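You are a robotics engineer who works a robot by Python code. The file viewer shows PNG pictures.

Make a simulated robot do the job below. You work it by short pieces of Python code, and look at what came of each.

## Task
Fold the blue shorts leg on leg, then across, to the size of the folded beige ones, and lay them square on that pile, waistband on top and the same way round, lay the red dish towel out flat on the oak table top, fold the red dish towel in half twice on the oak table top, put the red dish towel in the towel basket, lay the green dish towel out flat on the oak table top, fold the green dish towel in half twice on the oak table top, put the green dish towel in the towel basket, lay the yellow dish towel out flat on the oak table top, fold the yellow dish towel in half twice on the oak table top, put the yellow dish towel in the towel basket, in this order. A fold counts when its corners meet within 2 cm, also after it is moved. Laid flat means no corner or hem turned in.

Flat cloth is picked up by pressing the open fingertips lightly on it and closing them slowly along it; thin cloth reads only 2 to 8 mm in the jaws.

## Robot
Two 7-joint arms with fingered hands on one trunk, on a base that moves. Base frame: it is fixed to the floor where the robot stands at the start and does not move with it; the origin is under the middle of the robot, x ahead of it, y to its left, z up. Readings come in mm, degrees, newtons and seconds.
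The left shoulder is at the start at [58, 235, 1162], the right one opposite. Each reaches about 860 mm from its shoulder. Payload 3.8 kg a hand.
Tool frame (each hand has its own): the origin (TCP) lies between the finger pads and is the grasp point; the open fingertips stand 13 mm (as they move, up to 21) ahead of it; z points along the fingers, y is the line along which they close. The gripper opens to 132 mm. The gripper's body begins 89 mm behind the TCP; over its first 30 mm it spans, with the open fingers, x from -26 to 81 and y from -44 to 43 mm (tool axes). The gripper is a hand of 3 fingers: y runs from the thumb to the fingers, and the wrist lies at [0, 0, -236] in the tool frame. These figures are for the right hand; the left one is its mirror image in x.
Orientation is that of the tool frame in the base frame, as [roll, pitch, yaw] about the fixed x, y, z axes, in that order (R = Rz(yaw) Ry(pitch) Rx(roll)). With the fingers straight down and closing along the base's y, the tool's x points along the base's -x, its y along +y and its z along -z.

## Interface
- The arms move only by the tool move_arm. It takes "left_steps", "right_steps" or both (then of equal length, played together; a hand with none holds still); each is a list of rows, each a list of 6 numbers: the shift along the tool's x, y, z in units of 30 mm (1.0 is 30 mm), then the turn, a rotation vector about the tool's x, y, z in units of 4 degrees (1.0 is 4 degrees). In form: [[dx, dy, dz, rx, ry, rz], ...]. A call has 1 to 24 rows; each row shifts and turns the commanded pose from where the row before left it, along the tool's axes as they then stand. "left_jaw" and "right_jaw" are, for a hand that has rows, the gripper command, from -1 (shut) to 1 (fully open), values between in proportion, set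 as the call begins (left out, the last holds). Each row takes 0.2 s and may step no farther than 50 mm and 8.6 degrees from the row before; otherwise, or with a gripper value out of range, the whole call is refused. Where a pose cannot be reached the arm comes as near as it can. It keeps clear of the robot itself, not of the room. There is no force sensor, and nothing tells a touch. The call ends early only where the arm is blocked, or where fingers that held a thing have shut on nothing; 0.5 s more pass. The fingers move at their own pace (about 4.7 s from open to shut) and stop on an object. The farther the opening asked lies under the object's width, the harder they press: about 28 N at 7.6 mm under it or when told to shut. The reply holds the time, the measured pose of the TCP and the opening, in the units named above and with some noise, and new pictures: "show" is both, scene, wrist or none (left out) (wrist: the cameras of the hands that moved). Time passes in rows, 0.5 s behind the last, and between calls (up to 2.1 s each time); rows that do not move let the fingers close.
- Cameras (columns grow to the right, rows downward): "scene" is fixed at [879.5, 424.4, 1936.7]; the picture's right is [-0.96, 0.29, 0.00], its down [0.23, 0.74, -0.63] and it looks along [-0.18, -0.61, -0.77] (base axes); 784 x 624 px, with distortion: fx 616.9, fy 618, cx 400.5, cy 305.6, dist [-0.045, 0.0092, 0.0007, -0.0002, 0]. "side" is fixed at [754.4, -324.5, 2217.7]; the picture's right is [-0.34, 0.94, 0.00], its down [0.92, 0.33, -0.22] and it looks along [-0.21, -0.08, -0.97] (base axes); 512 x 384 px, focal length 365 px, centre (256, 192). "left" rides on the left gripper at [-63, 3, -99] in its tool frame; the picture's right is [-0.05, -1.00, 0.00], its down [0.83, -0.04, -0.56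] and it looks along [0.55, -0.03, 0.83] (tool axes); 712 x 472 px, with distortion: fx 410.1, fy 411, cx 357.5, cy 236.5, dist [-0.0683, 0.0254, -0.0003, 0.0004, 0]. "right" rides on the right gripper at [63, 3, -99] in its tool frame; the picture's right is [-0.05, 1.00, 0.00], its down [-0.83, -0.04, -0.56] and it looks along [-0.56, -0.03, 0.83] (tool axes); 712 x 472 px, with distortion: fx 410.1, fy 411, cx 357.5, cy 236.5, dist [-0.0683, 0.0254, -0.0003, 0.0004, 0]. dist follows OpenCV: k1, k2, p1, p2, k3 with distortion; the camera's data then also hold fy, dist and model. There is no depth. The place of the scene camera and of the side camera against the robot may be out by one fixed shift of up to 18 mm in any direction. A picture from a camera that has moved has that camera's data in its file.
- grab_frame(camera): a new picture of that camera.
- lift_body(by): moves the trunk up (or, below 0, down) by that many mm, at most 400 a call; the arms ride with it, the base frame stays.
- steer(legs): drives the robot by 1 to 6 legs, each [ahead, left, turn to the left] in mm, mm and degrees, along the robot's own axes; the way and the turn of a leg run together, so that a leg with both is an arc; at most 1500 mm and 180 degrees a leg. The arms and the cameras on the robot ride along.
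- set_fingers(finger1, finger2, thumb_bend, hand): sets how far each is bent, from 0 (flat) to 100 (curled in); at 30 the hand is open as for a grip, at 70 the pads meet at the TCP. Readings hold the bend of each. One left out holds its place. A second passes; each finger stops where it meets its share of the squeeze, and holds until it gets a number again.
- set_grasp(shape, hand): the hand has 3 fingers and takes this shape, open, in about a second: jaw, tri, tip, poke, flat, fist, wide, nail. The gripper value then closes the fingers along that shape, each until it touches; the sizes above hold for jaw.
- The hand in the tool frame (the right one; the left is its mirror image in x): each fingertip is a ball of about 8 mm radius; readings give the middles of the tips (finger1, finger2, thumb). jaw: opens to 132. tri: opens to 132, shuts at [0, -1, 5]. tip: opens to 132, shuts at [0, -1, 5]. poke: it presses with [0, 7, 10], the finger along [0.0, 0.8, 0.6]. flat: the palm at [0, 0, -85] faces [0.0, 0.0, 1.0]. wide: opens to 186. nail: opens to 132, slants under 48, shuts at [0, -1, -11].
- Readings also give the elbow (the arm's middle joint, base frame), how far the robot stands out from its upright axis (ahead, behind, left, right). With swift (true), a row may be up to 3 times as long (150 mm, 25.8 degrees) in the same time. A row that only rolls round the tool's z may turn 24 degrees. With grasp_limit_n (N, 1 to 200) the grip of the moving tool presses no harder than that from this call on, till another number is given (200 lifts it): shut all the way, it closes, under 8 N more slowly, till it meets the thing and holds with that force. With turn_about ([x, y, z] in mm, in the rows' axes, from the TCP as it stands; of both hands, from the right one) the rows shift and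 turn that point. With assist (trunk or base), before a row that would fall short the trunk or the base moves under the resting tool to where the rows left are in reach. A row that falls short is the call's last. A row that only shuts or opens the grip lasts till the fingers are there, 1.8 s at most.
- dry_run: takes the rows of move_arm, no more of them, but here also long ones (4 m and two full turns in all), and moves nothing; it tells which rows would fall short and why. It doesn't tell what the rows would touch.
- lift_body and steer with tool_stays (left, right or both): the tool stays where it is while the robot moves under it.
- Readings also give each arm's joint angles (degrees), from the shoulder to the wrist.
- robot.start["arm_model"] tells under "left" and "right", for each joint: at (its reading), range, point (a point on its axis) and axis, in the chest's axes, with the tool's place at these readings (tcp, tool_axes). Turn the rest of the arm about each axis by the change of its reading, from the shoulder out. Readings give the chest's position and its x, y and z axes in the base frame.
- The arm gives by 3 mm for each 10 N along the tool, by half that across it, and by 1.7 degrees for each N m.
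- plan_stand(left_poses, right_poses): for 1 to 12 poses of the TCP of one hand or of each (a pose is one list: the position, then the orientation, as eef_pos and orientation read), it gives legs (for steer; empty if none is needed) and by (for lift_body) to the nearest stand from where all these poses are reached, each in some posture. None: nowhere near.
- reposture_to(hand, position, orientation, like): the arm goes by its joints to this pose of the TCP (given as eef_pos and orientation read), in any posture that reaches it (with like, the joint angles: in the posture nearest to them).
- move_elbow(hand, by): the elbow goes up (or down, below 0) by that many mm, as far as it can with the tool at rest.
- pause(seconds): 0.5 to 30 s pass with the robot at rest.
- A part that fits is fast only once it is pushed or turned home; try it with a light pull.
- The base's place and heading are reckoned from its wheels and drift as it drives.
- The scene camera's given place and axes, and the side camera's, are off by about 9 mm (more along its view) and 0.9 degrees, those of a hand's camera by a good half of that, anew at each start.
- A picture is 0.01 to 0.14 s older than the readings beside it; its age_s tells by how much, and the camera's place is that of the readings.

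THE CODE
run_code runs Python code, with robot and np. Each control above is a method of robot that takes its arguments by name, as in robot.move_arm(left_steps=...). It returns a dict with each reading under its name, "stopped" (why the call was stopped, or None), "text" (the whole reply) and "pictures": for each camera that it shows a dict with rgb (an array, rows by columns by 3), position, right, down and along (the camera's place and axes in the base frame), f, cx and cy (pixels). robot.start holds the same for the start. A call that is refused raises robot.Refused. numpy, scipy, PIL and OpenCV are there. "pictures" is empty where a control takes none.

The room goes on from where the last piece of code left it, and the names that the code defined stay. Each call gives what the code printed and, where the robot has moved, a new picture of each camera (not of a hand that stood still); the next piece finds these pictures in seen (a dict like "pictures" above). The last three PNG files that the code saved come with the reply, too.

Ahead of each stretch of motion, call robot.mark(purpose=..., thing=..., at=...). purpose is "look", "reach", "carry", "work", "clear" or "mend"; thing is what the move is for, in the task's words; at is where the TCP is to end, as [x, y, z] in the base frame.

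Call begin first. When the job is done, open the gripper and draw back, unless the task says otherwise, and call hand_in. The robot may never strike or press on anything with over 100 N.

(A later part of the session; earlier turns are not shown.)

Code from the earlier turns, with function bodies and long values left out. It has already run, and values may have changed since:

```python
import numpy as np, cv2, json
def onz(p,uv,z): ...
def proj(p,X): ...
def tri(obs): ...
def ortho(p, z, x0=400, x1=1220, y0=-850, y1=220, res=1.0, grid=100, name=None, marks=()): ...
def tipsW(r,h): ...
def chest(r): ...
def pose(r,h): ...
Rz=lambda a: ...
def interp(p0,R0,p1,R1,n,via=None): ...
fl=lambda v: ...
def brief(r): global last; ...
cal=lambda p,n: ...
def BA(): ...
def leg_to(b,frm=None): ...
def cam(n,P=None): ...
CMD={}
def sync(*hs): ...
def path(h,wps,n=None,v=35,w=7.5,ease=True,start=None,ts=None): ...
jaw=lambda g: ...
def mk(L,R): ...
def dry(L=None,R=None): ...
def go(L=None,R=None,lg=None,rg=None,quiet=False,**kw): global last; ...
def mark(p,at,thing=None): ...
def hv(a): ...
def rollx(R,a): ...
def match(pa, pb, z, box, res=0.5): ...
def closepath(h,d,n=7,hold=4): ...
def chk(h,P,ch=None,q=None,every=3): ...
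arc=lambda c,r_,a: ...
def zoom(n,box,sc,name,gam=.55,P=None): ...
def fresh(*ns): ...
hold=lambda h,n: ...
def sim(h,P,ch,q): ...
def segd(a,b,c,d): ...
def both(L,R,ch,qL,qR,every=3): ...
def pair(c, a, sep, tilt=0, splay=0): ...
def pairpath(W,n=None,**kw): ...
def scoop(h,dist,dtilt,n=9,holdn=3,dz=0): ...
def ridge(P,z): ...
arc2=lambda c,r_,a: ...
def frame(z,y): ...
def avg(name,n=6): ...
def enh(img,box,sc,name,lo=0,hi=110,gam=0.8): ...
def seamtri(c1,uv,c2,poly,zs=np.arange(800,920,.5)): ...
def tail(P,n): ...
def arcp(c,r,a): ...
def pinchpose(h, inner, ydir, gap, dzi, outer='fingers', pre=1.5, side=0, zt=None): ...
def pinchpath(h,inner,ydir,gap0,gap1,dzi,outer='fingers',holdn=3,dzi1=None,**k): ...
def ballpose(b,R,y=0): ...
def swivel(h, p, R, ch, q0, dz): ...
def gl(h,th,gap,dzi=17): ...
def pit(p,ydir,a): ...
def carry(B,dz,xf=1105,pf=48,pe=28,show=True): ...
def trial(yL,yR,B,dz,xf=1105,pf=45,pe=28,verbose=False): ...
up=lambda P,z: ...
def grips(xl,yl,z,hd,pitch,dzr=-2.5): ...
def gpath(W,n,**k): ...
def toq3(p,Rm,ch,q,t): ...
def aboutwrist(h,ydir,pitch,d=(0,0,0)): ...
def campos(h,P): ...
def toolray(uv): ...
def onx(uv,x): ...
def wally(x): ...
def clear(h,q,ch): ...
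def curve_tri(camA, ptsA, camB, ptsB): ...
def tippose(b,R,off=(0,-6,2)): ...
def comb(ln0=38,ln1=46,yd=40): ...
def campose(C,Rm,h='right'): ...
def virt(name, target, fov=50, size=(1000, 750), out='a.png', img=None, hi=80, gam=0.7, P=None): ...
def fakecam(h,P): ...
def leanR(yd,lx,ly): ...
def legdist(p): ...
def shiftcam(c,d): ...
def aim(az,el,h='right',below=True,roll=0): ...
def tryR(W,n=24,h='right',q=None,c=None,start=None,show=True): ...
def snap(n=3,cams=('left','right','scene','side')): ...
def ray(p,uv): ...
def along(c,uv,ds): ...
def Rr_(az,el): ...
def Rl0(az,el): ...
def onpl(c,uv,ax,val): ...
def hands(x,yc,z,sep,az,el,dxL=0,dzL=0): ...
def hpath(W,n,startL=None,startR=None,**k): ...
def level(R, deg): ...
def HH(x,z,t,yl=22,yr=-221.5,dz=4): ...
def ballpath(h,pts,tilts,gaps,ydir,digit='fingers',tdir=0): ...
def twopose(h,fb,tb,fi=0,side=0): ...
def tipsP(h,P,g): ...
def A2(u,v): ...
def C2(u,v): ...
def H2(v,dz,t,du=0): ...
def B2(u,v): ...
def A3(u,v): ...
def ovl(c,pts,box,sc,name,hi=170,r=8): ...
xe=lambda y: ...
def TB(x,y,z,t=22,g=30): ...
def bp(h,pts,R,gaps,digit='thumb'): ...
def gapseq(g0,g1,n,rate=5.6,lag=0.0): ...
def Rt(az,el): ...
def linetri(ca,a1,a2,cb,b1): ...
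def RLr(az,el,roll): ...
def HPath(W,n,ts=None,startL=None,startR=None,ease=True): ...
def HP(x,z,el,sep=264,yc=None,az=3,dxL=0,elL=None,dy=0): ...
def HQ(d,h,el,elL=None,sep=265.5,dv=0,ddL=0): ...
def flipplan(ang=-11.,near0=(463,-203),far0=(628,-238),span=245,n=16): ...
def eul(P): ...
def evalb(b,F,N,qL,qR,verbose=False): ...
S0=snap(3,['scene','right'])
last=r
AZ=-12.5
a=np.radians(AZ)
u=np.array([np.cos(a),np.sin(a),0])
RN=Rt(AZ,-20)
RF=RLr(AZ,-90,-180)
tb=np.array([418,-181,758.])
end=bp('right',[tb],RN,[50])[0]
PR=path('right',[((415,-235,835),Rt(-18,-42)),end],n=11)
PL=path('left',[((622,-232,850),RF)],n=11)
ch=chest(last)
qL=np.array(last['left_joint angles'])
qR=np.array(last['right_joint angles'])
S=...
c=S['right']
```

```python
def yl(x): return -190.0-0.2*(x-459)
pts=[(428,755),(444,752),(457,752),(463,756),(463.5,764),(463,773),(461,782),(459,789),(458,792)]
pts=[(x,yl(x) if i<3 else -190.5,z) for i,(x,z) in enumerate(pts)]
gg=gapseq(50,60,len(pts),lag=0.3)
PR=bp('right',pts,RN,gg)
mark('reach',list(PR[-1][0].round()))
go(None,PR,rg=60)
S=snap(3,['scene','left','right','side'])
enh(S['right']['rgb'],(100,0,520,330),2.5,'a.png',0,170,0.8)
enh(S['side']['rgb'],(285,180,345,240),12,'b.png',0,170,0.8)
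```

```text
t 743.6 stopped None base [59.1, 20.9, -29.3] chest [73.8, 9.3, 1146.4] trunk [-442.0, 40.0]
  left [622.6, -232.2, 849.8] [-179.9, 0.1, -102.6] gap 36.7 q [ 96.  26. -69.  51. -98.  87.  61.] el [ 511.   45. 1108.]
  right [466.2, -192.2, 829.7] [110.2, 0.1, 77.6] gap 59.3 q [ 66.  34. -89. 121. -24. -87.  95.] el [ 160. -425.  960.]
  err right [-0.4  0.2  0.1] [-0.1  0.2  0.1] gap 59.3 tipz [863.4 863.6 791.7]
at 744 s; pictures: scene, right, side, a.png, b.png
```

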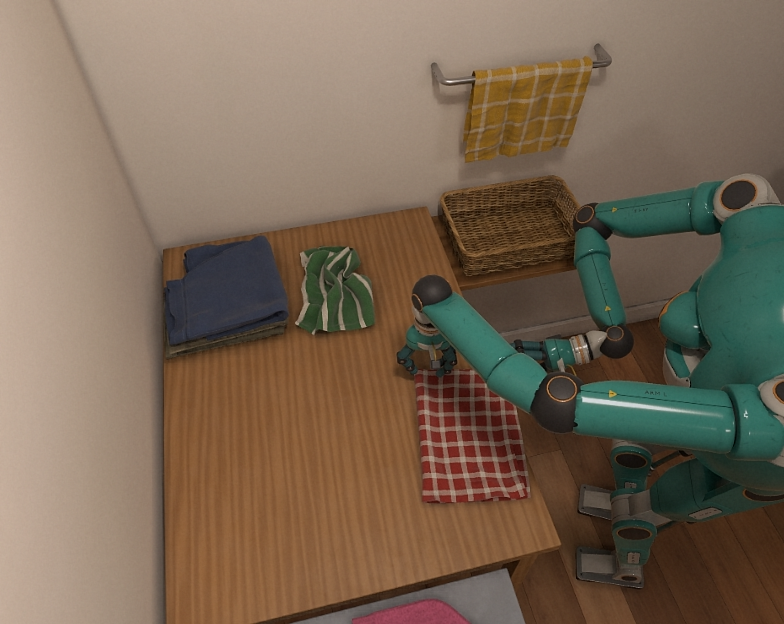

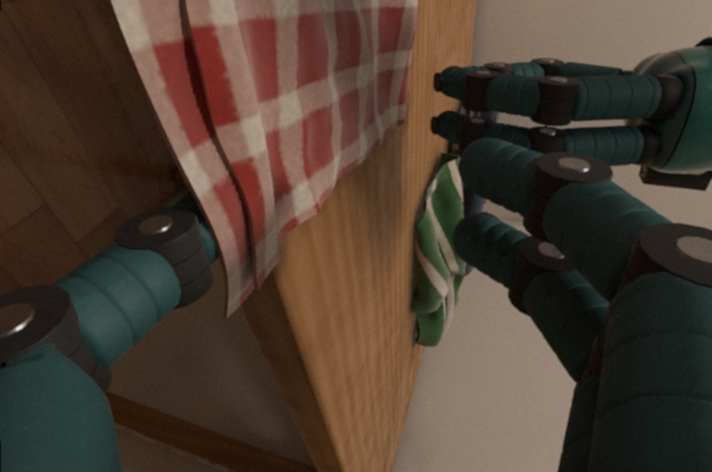

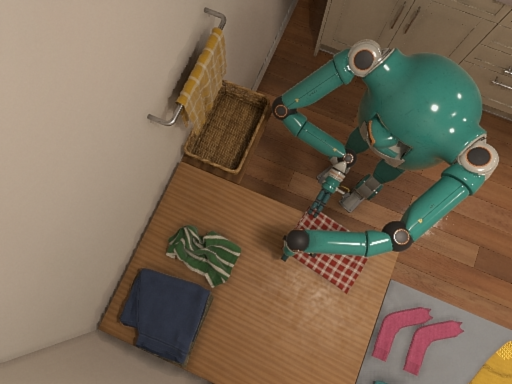

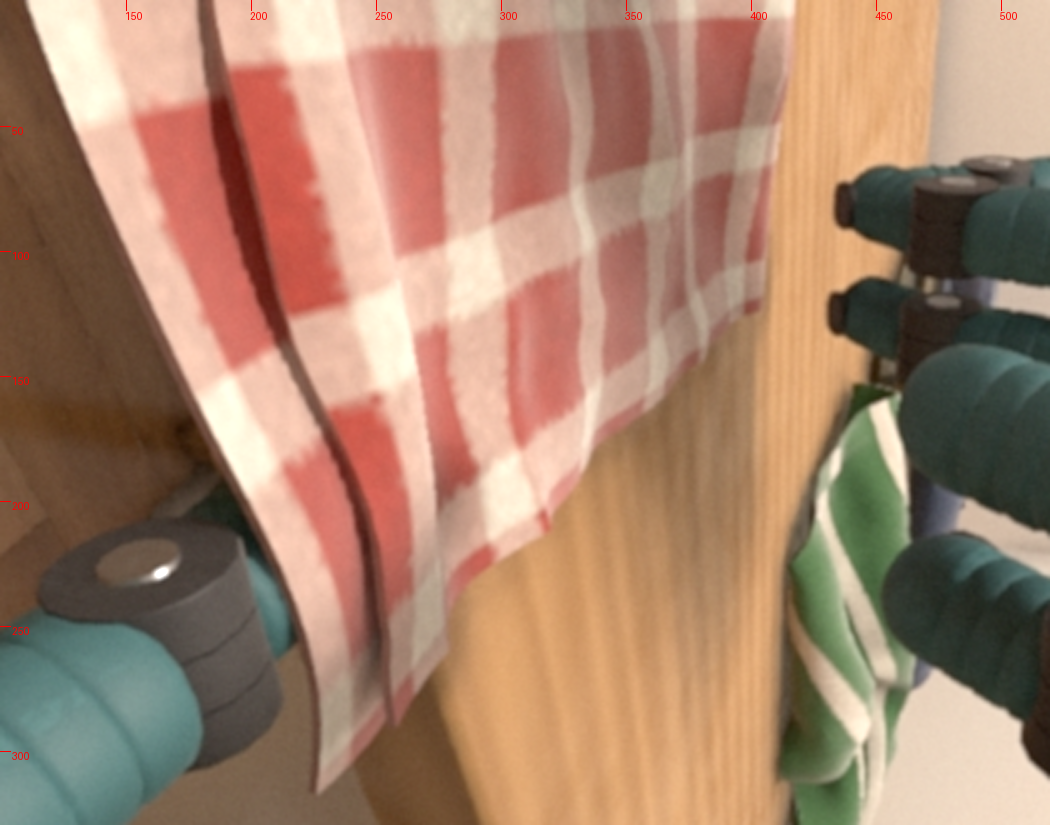

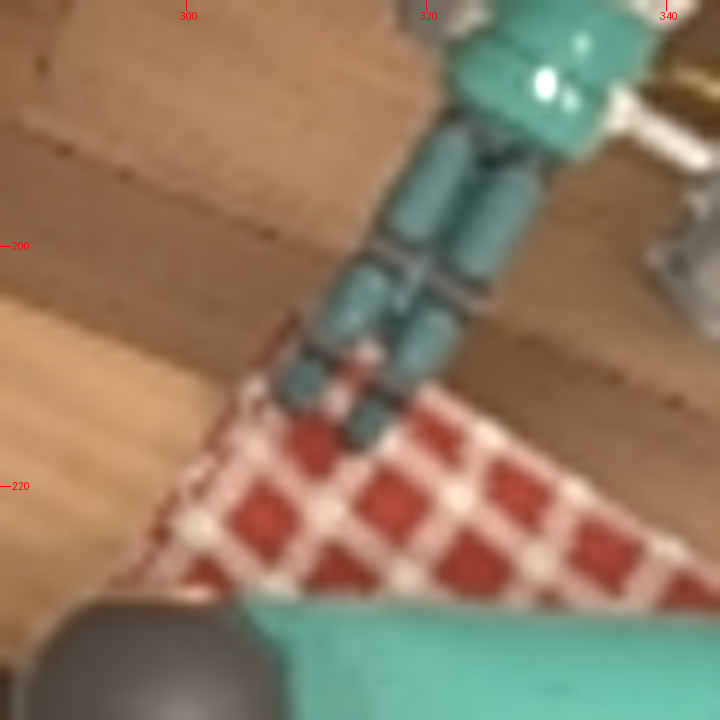

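```python
c=S['right']; p,R=pose(last,'right'); T=tipsW(last,'right')[2]; print(T,proj(c,T))
for nm,uv in [('top hem',(245,215)),('bot hem',(208,218)),('top corner',(257,288)),('bot corner',(226,316)),('top hem8',(222,150)),('stripe0 x8',(253,140)),('stripe0 x9',(265,255))]:
    print(nm,[ (z,(R.T@(onz(c,uv,z)-T)).round(0).tolist()) for z in (798,802,806)])
print(tri([(c,(226,316)),(S['side'],(309.3,205.3))]))
```

```text
[ 456.5 -190.4  791.7] [213.7 217.9]
top hem [(798, [-1.0, 8.0, 4.0]), (802, [2.0, 10.0, -2.0]), (806, [5.0, 12.0, -8.0])]
bot hem [(798, [6.0, 3.0, -10.0]), (802, [9.0, 5.0, -15.0]), (806, [12.0, 8.0, -20.0])]
top corner [(798, [-28.0, 7.0, 2.0]), (802, [-23.0, 9.0, -4.0]), (806, [-18.0, 12.0, -10.0])]
bot corner [(798, [-26.0, 2.0, -14.0]), (802, [-21.0, 4.0, -19.0]), (806, [-16.0, 7.0, -23.0])]
top hem8 [(798, [20.0, 7.0, 0.0]), (802, [23.0, 9.0, -5.0]), (806, [25.0, 11.0, -11.0])]
stripe0 x8 [(798, [18.0, 12.0, 13.0]), (802, [20.0, 14.0, 7.0]), (806, [23.0, 16.0, 1.0])]
stripe0 x9 [(798, [-20.0, 10.0, 9.0]), (802, [-16.0, 12.0, 3.0]), (806, [-11.0, 14.0, -4.0])]
(array([ 439.8, -211.7,  798.2]), [1.1371916053411684, 1.1371916053413038])
at 744 s; pictures: none, as the robot has not moved
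```

```python
n=8
gg=gapseq(59.3,18,n,lag=0.3)
pts=[(458.5,-190.6,792),(461,-191,792),(463.5,-191.3,792.5),(464.5,-191.5,793.5),(464.8,-191.5,795),(465,-191.5,796.5),(465,-191.5,798),(465,-191.5,798.5)]
PR=bp('right',pts,RN,gg)
go(None,PR,rg=18)
S=snap(3,['left','right','side'])
enh(S['right']['rgb'],(150,50,500,350),3,'a.png',0,170,0.8)
c=S['right']; p,R=pose(last,'right'); T=tipsW(last,'right')[2]; print(T,proj(c,T))
```

```text
t 745.3 stopped None base [59.1, 20.9, -29.3] chest [73.8, 9.2, 1146.4] trunk [-442.0, 40.0]
  left [622.5, -232.2, 849.7] [-180.0, 0.1, -102.6] gap 36.7 q [ 96.  26. -69.  51. -98.  87.  61.] el [ 511.   45. 1108.]
  right [466.7, -192.1, 816.4] [110.2, 0.2, 77.5] gap 19.1 q [ 64.  33. -90. 119. -25. -86.  96.] el [ 157. -422.  954.]
  err right [ 0.1 -0.3  0.1] [-0.2  0.2 -0. ] gap 19.1 tipz [829.8 831.  798.3]
[ 464.5 -192.5  798.3] [286.9 216.9]
at 745 s; pictures: scene, right, side, a.png
```

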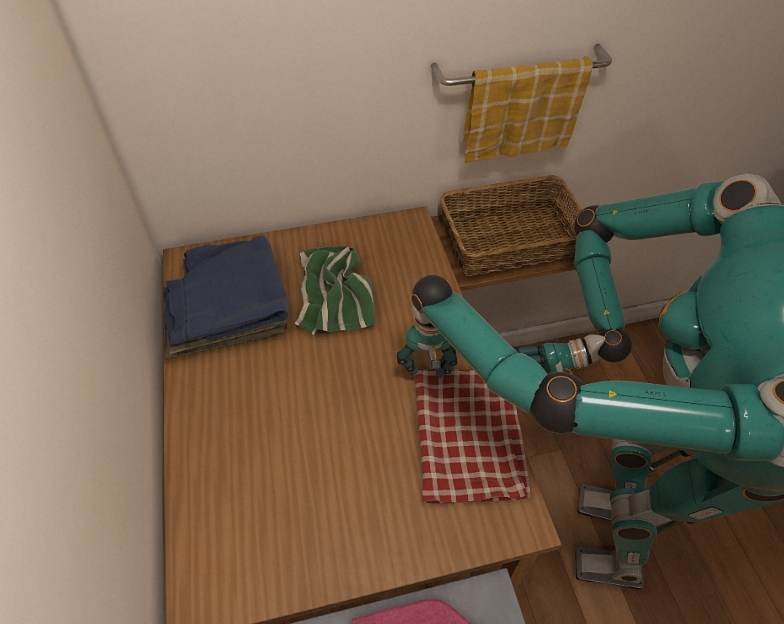

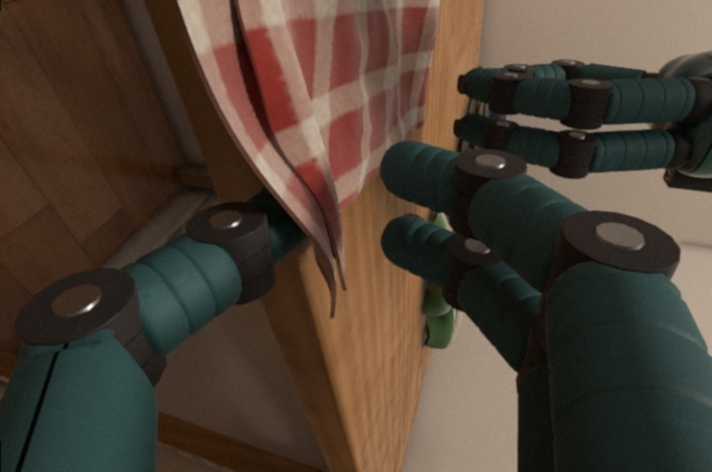

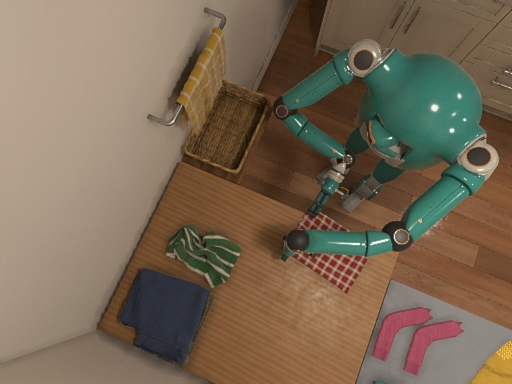

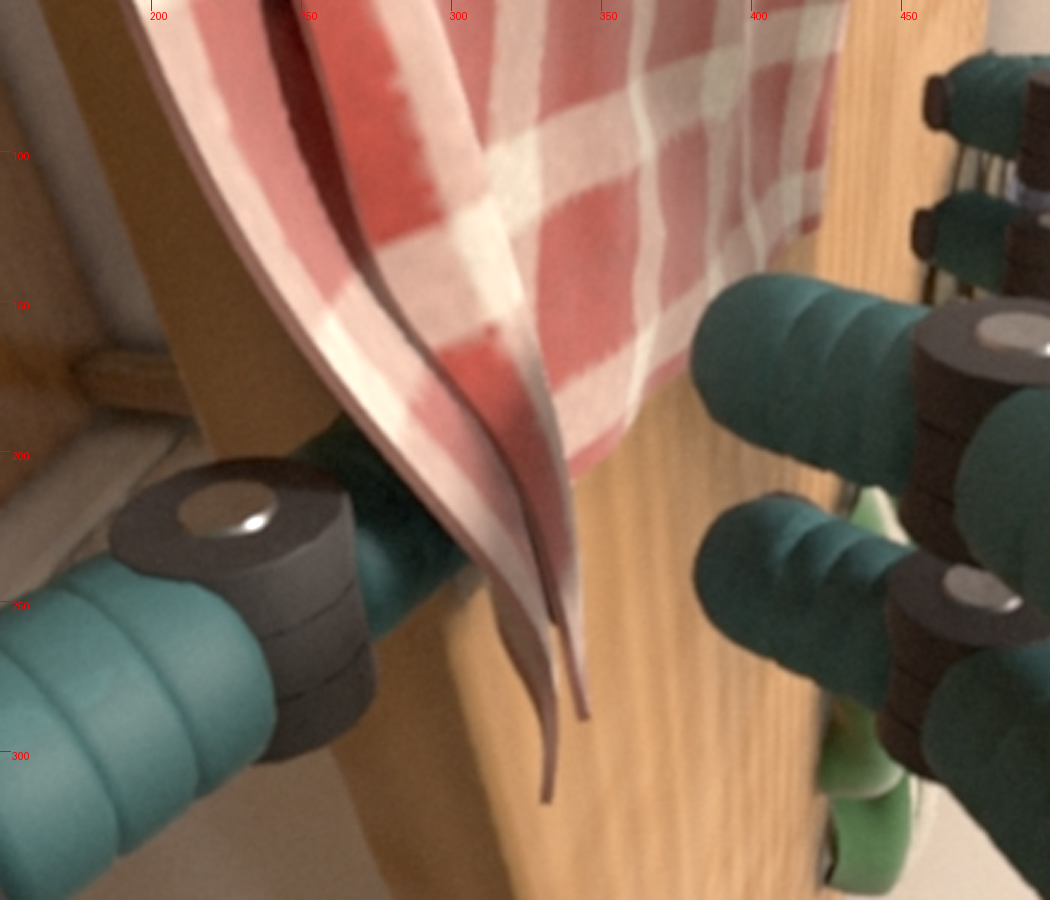

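```python
n=6
gg=np.r_[gapseq(19,36,n,lag=0.3),[36]*6]
p,R=CMD['right']; F0=p+R@np.array([0,19/2+8.3,4.6]); print(F0)
F1=np.array([498,-199,805.0])
s=np.array([.1,.3,.55,.78,.93,1])
els=list(-20-25*s)+[-45]*6
Fp=[np.r_[F0[:2]+(F1-F0)[:2]*k,z] for k,z in zip(s,[830,827,822,816,811,807])]+[F1,F1]+[F1-u*d for d in (3,8,12,13.5)]
PR=bp('right',Fp,[Rt(AZ,e) for e in els],gg,digit='fingers')
print([tipsP('right',P,g)[2].round().tolist() for P,g in zip(PR,gg)])
mark('mend',list(PR[-1][0].round()))
go(None,PR,rg=36)
S=snap(3,['left','right','side','scene'])
enh(S['right']['rgb'],(150,0,560,350),2.5,'a.png',0,170,0.8)
```

```text
[ 476.7 -194.1  831.5]
[[464.0, -191.0, 793.0], [462.0, -191.0, 787.0], [461.0, -191.0, 780.0], [460.0, -191.0, 775.0], [461.0, -191.0, 772.0], [461.0, -191.0, 770.0], [461.0, -191.0, 768.0], [461.0, -191.0, 768.0], [458.0, -190.0, 768.0], [453.0, -189.0, 768.0], [450.0, -188.0, 768.0], [448.0, -188.0, 768.0]]
t 748.0 stopped None base [59.1, 20.9, -29.3] chest [73.9, 9.1, 1146.0] trunk [-442.0, 40.0]
  left [622.4, -232.2, 849.8] [-179.9, 0.1, -102.6] gap 36.7 q [ 96.  26. -69.  51. -98.  87.  61.] el [ 511.   45. 1108.]
  right [462.7, -191.1, 789.7] [135.0, 0.0, 77.4] gap 36.7 q [ 70.  34. -80. 119.  11. -84.  87.] el [ 181. -428.  983.]
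  err right [-0.8  0.2  0. ] [-0.  -0.  -0.1] gap 36.7 tipz [803.9 804.8 768.6]
at 748 s; pictures: scene, right, side, a.png
```

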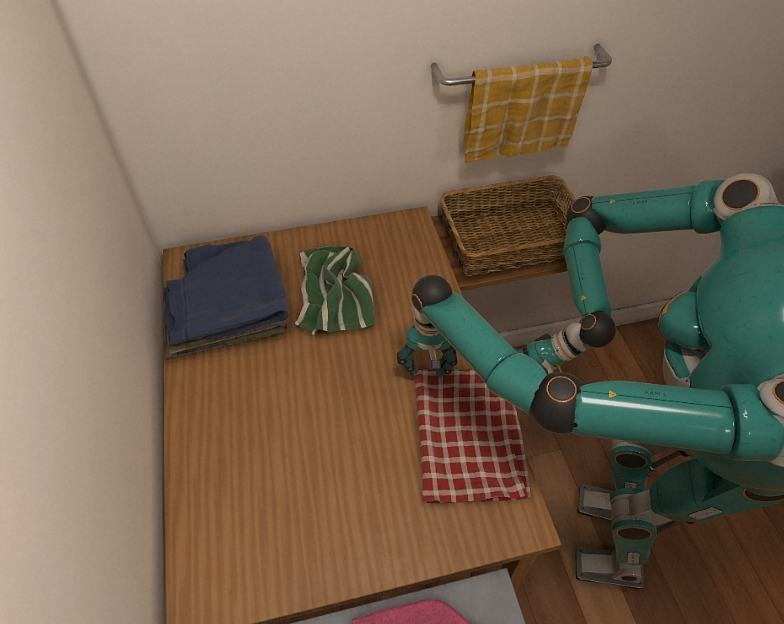

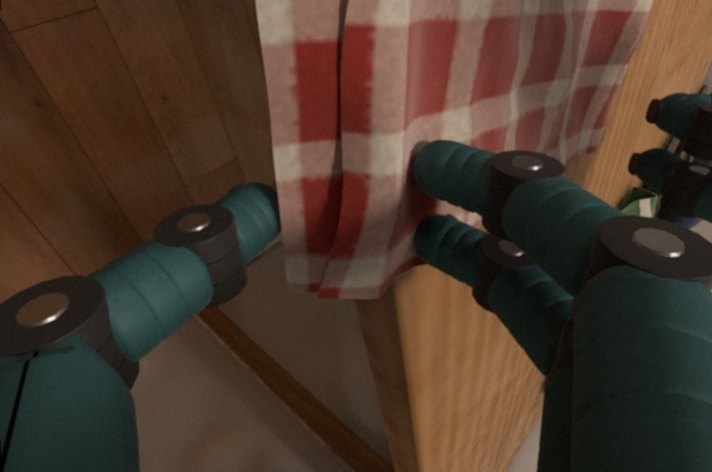

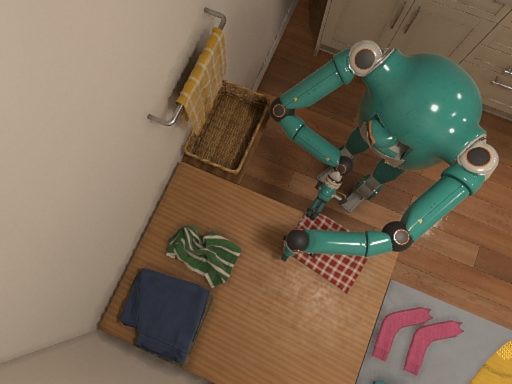

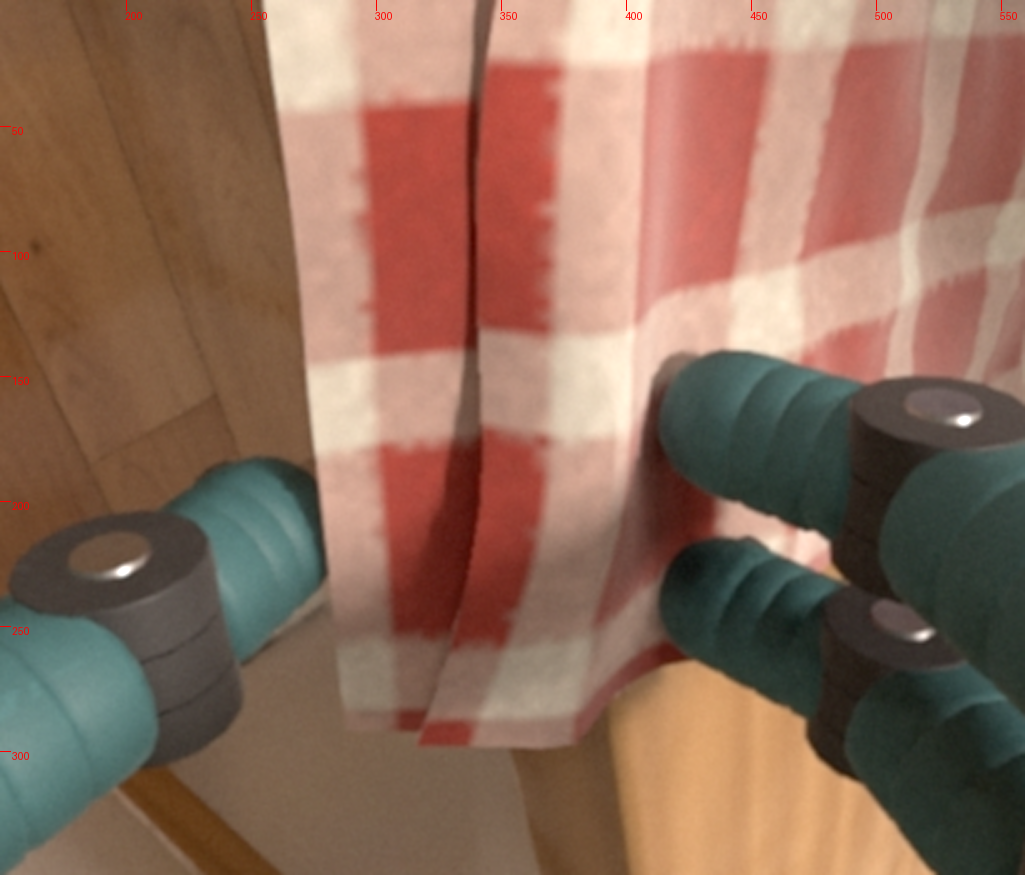

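```python
p,R=CMD['right']
PR=[(p+[0,0,-2.5],R),(p+[0,0,-4],R),(p+[0,0,-4],R)]+[(p+[0,0,-4]-u*d,R) for d in (3,7,10)]
go(None,PR)
S=snap(3,['left','right','side','scene'])
enh(S['right']['rgb'],(150,0,560,350),2.5,'a.png',0,170,0.8)
print(tipsW(last,'right'),last['right_fingertips'])
```

```text
t 749.7 stopped None base [59.1, 20.9, -29.3] chest [73.9, 9.2, 1146.0] trunk [-442.0, 40.0]
  left [622.4, -232.2, 849.7] [-180.0, 0.1, -102.6] gap 36.7 q [ 96.  26. -69.  51. -98.  87.  61.] el [ 511.   45. 1108.]
  right [454.2, -188.9, 787.3] [134.8, 0.0, 77.4] gap 37.1 q [ 69.  34. -81. 120.   9. -85.  87.] el [ 176. -428.  979.]
  err right [0.5 0.3 1.6] [-0.  -0.2 -0.1] gap 37.1 tipz [802.5 802.9 766.1]
[[ 478.6 -182.1  802.5]
 [ 473.  -205.4  802.9]
 [ 438.3 -185.5  766.1]] [[11.9, 26.5, 5.1], [-12.0, 26.5, 4.6], [-0.1, -26.5, 3.4]]
at 750 s; pictures: scene, right, side, a.png
```

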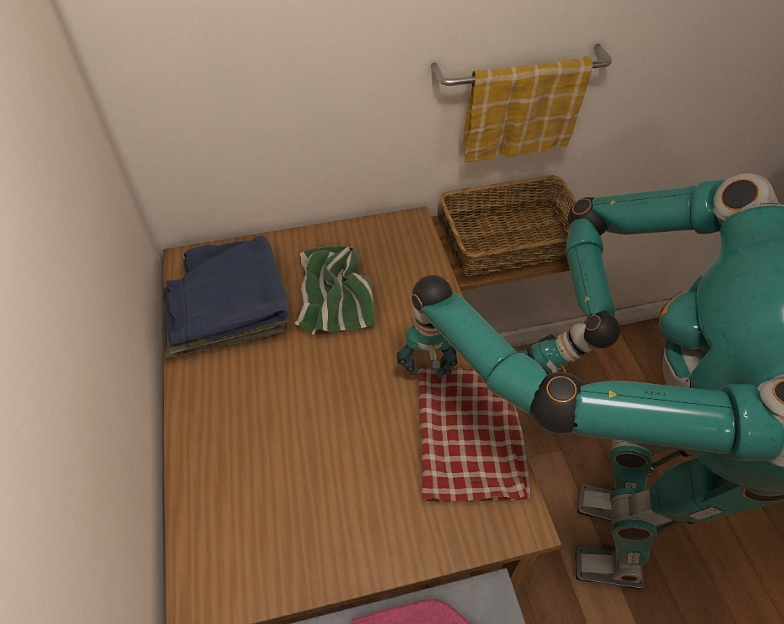

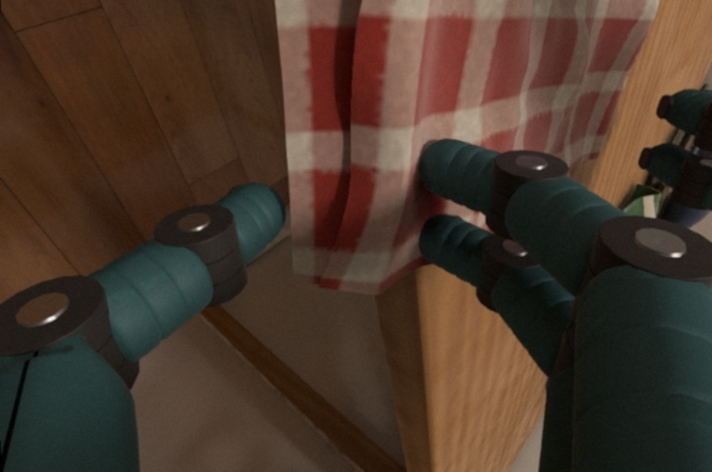

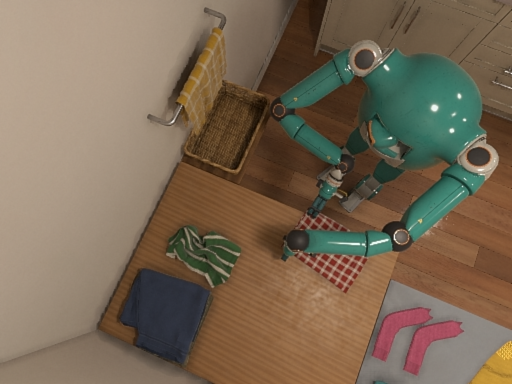

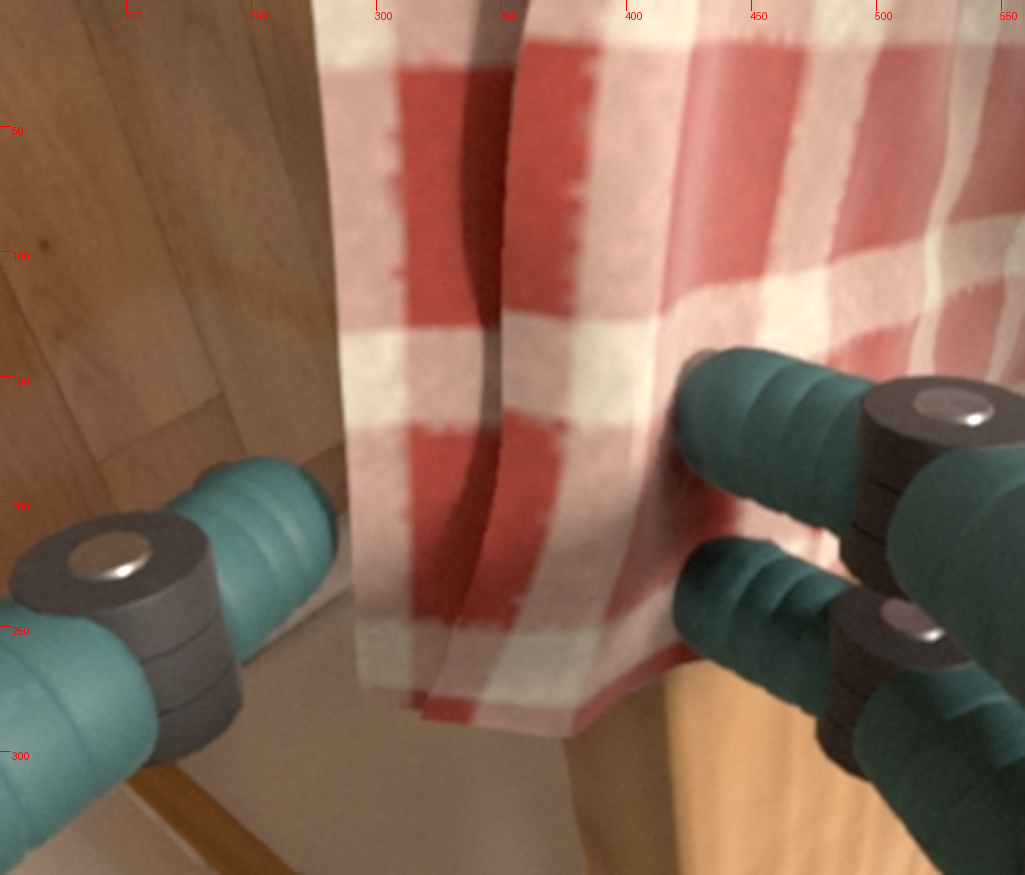

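```python
pts=[(437,-185,765),(436,-185,758),(437,-185,749),(444,-186,744),(455,-188,744),(462,-189,748),(462.5,-189.5,758),(462.5,-189.5,769),(462.5,-189.5,779),(462.5,-189.5,786),(462.5,-189.5,789)]
gg=gapseq(37,64,len(pts),lag=0.3)
els=[-38,-30,-24,-21]+[-20]*7
PR=bp('right',pts,[Rt(AZ,e) for e in els],gg)
print([tipsP('right',P,g)[0].round().tolist() for P,g in zip(PR,gg)])
mark('reach',list(PR[-1][0].round()))
go(None,PR,rg=64)
S=snap(3,['left','right','side','scene'])
enh(S['right']['rgb'],(100,0,520,350),2.5,'a.png',0,170,0.8)
c=S['right']; p,R=pose(last,'right'); T=tipsW(last,'right')[2]; print(T,proj(c,T))
```

```text
[[474.0, -181.0, 810.0], [469.0, -180.0, 812.0], [467.0, -179.0, 811.0], [473.0, -180.0, 813.0], [484.0, -182.0, 819.0], [492.0, -183.0, 823.0], [492.0, -184.0, 833.0], [492.0, -184.0, 844.0], [492.0, -184.0, 854.0], [492.0, -184.0, 861.0], [492.0, -184.0, 864.0]]
t 752.3 stopped None base [59.1, 20.9, -29.3] chest [73.8, 9.2, 1146.4] trunk [-442.0, 40.0]
  left [622.5, -232.2, 849.8] [-179.9, 0.1, -102.6] gap 36.7 q [ 96.  26. -69.  51. -98.  87.  61.] el [ 511.   45. 1108.]
  right [471.0, -191.1, 828.7] [110.3, 0.0, 77.4] gap 64.0 q [ 65.  33. -88. 120. -23. -87.  94.] el [ 161. -423.  958.]
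  err right [-0.7  0.4  0.3] [ 0.1  0.3 -0.1] gap 64.0 tipz [864.9 864.9 788.9]
[ 459.2 -188.7  788.9] [203.3 221. ]
at 752 s; pictures: scene, right, side, a.png
```

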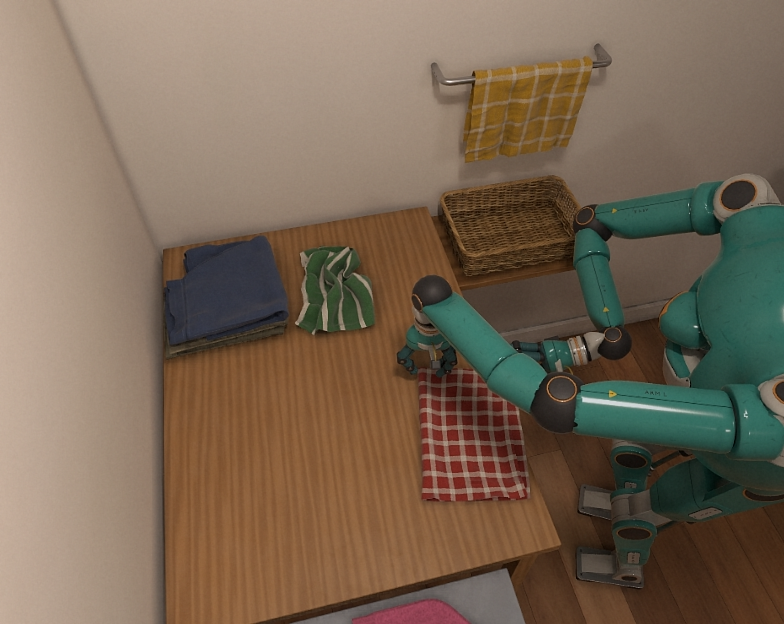

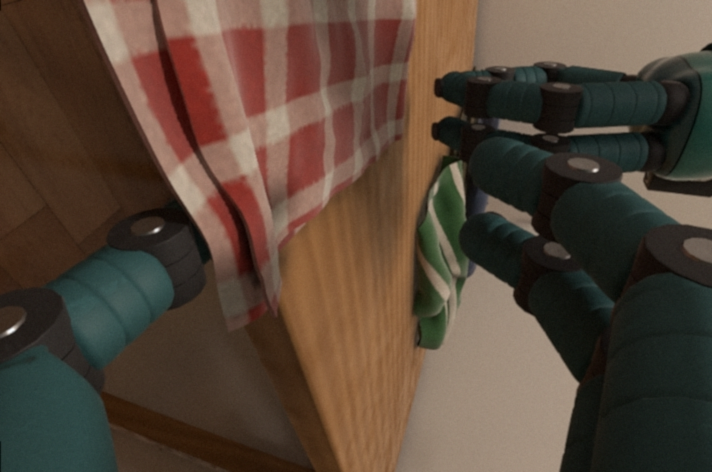

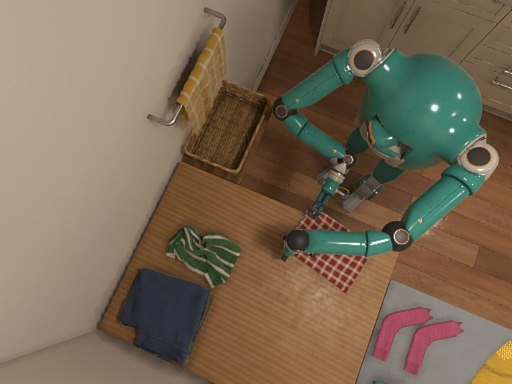

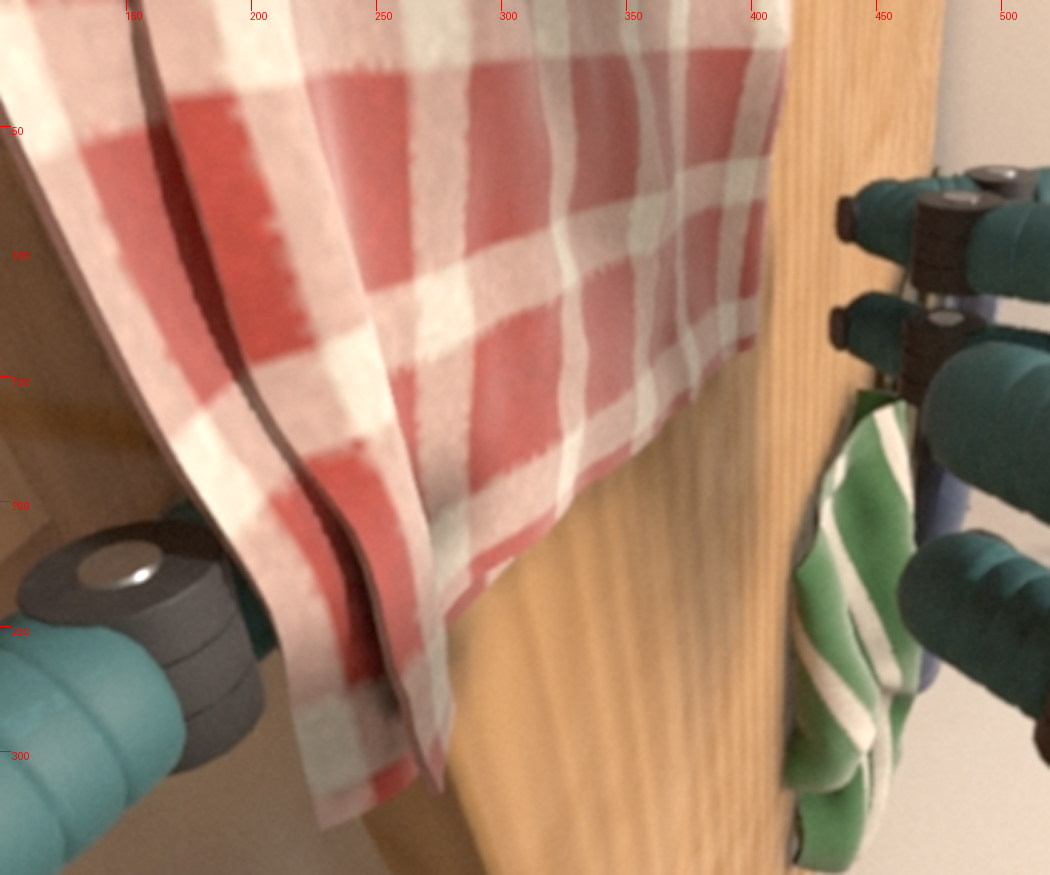

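```python
enh(S['left']['rgb'],(150,60,560,400),2.5,'a.png',0,170,0.8)
enh(S['right']['rgb'],(340,90,440,190),9,'b.png',0,170,0.8)
ortho(S['left'],808,540,700,-300,-170,0.2,10,'c.png')
```

```text
at 752 s; pictures: a.png, b.png, c.png
```

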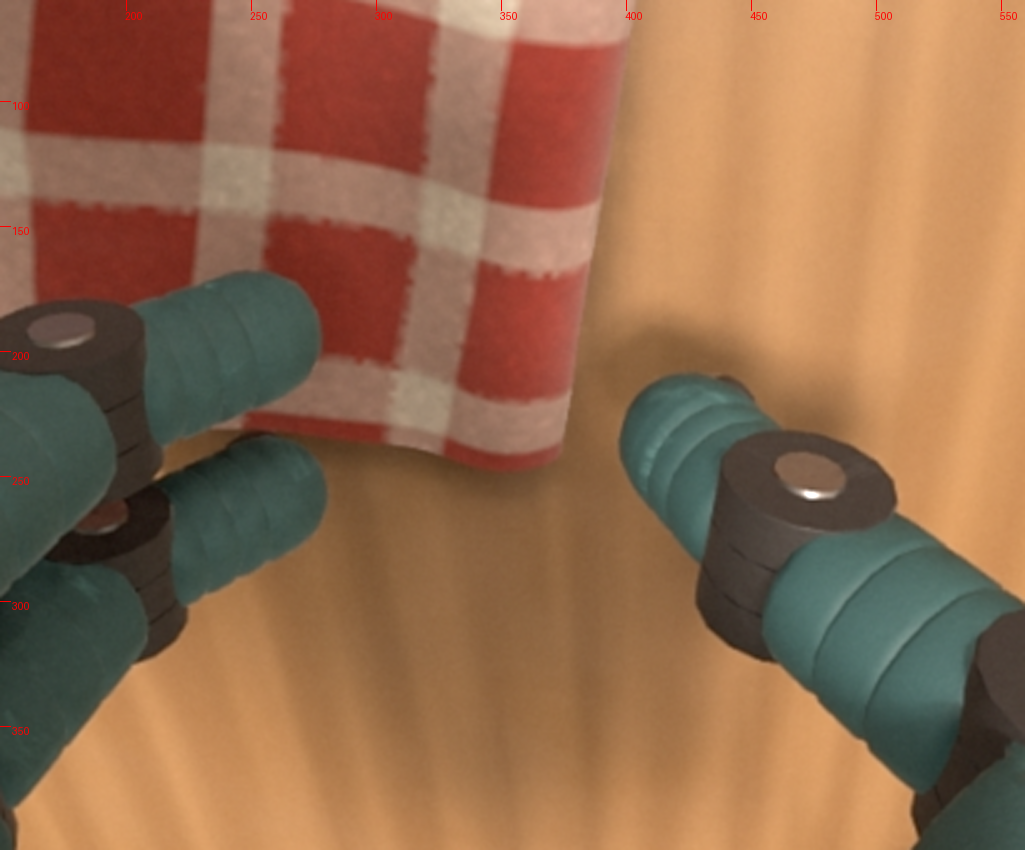

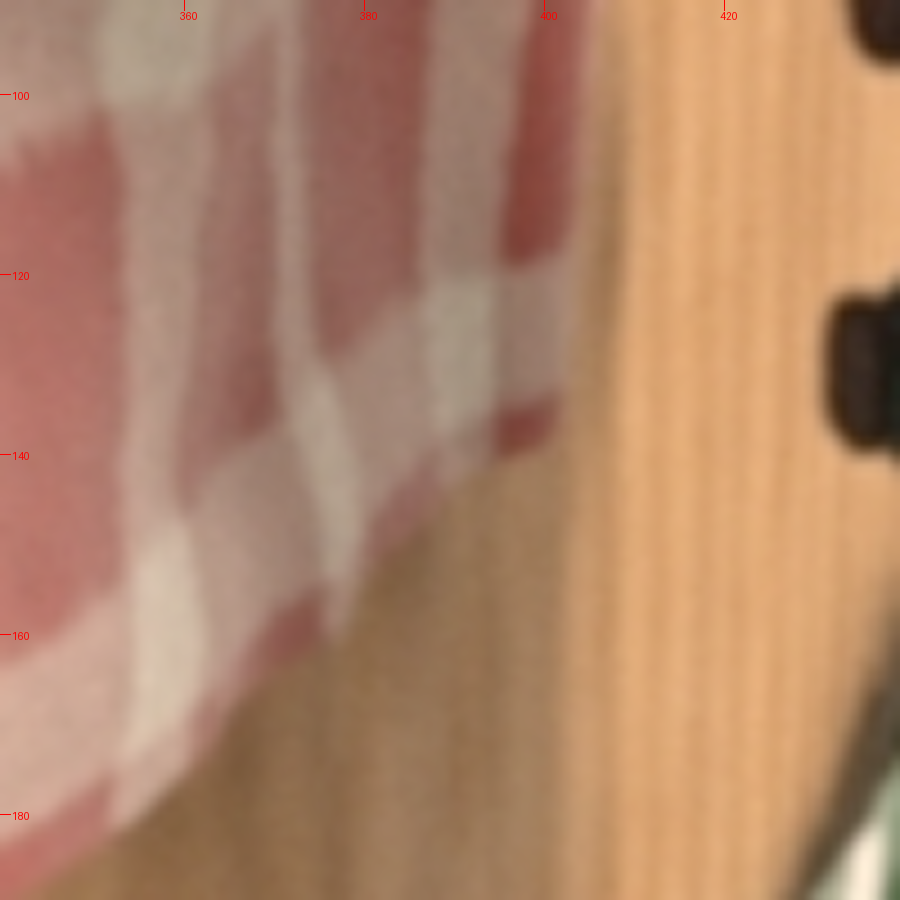

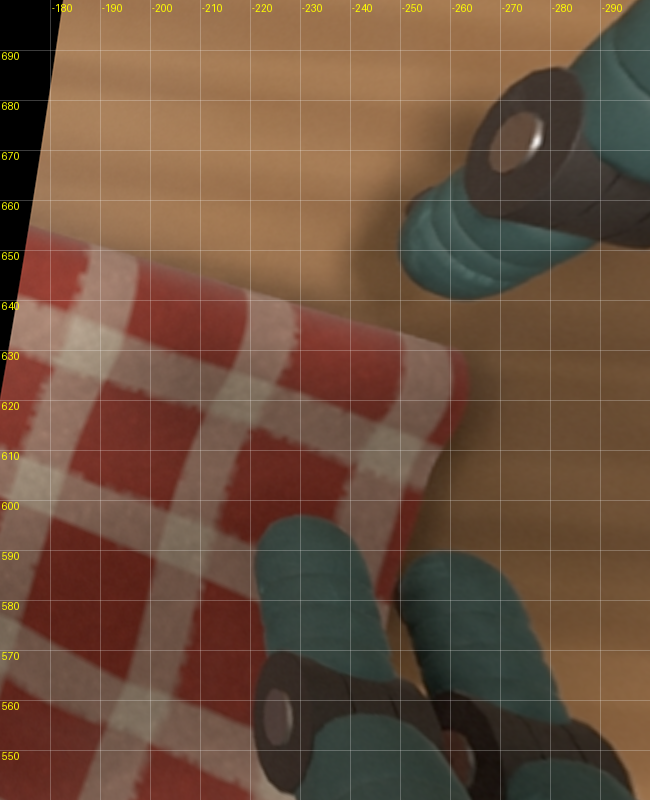

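```python
AZF=-15; af=np.radians(AZF); uf=np.array([np.cos(af),np.sin(af),0]); vf=np.array([-uf[1],uf[0],0])
C=np.array([631,-259,0.]); RF=RLr(AZF,-90,-180)
n=15
gg=gapseq(64,-12,n,lag=0.3)
pts=[np.array([462.5,-189.5,789])+np.array([-1.5,0.3,7])*min(1,max(0,(i-4)/8)) for i in range(n)]
PR=bp('right',pts,RN,gg)
Fb=C-uf*29+vf*19+[0,0,811.5]
endL=bp('left',[Fb],RF,[26],digit='fingers')[0]
print(tipsP('left',endL,26).round(1))
PL=path('left',[(endL[0]+[0,0,16],RF),endL],n=10,ts=[1,2.0]); PL=PL+[PL[-1]]*(n-10)
go(PL,PR,lg=26,rg=0)
print(last['right_fingertips'],last['left_fingertips'])
S=snap(3,['left','right','side','scene'])
enh(S['right']['rgb'],(200,0,560,350),2.5,'a.png',0,170,0.8)
enh(S['left']['rgb'],(150,60,560,400),2.5,'b.png',0,170,0.8)
```

```text
[[ 611.5 -221.7  811.3]
 [ 605.3 -244.9  811.3]
 [ 649.5 -244.3  811.7]]
t 755.8 stopped None base [59.1, 20.9, -29.3] chest [73.5, 9.5, 1146.5] trunk [-442.0, 40.0]
  left [627.9, -238.6, 816.9] [179.8, 0.0, -105.1] gap 26.5 q [ 95.  21. -70.  42. -99.  83.  54.] el [ 498.   27. 1093.]
  right [458.1, -187.5, 802.1] [109.7, -0.3, 77.5] gap 0.0 q [ 62.  32. -91. 118. -28. -86.  97.] el [ 149. -418.  944.]
  err left [-0.6  0.1  0.8] [ 0.1  0.2 -0.1] gap 26.5 tipz [812.3 811.2 812.9]
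  err right [0.6 0.9 2.4] [ 0.2 -0.4 -0. ] gap 0.0 tipz [804.8 803.6 794.3]
[[11.2, 5.1, 6.3], [-11.1, 3.9, 6.3], [-0.1, -6.6, 4.8]] [[-12.5, 20.9, 4.7], [12.7, 21.5, 5.8], [0.5, -21.3, 3.9]]
at 756 s; pictures: scene, right, left, side, a.png, b.png
```

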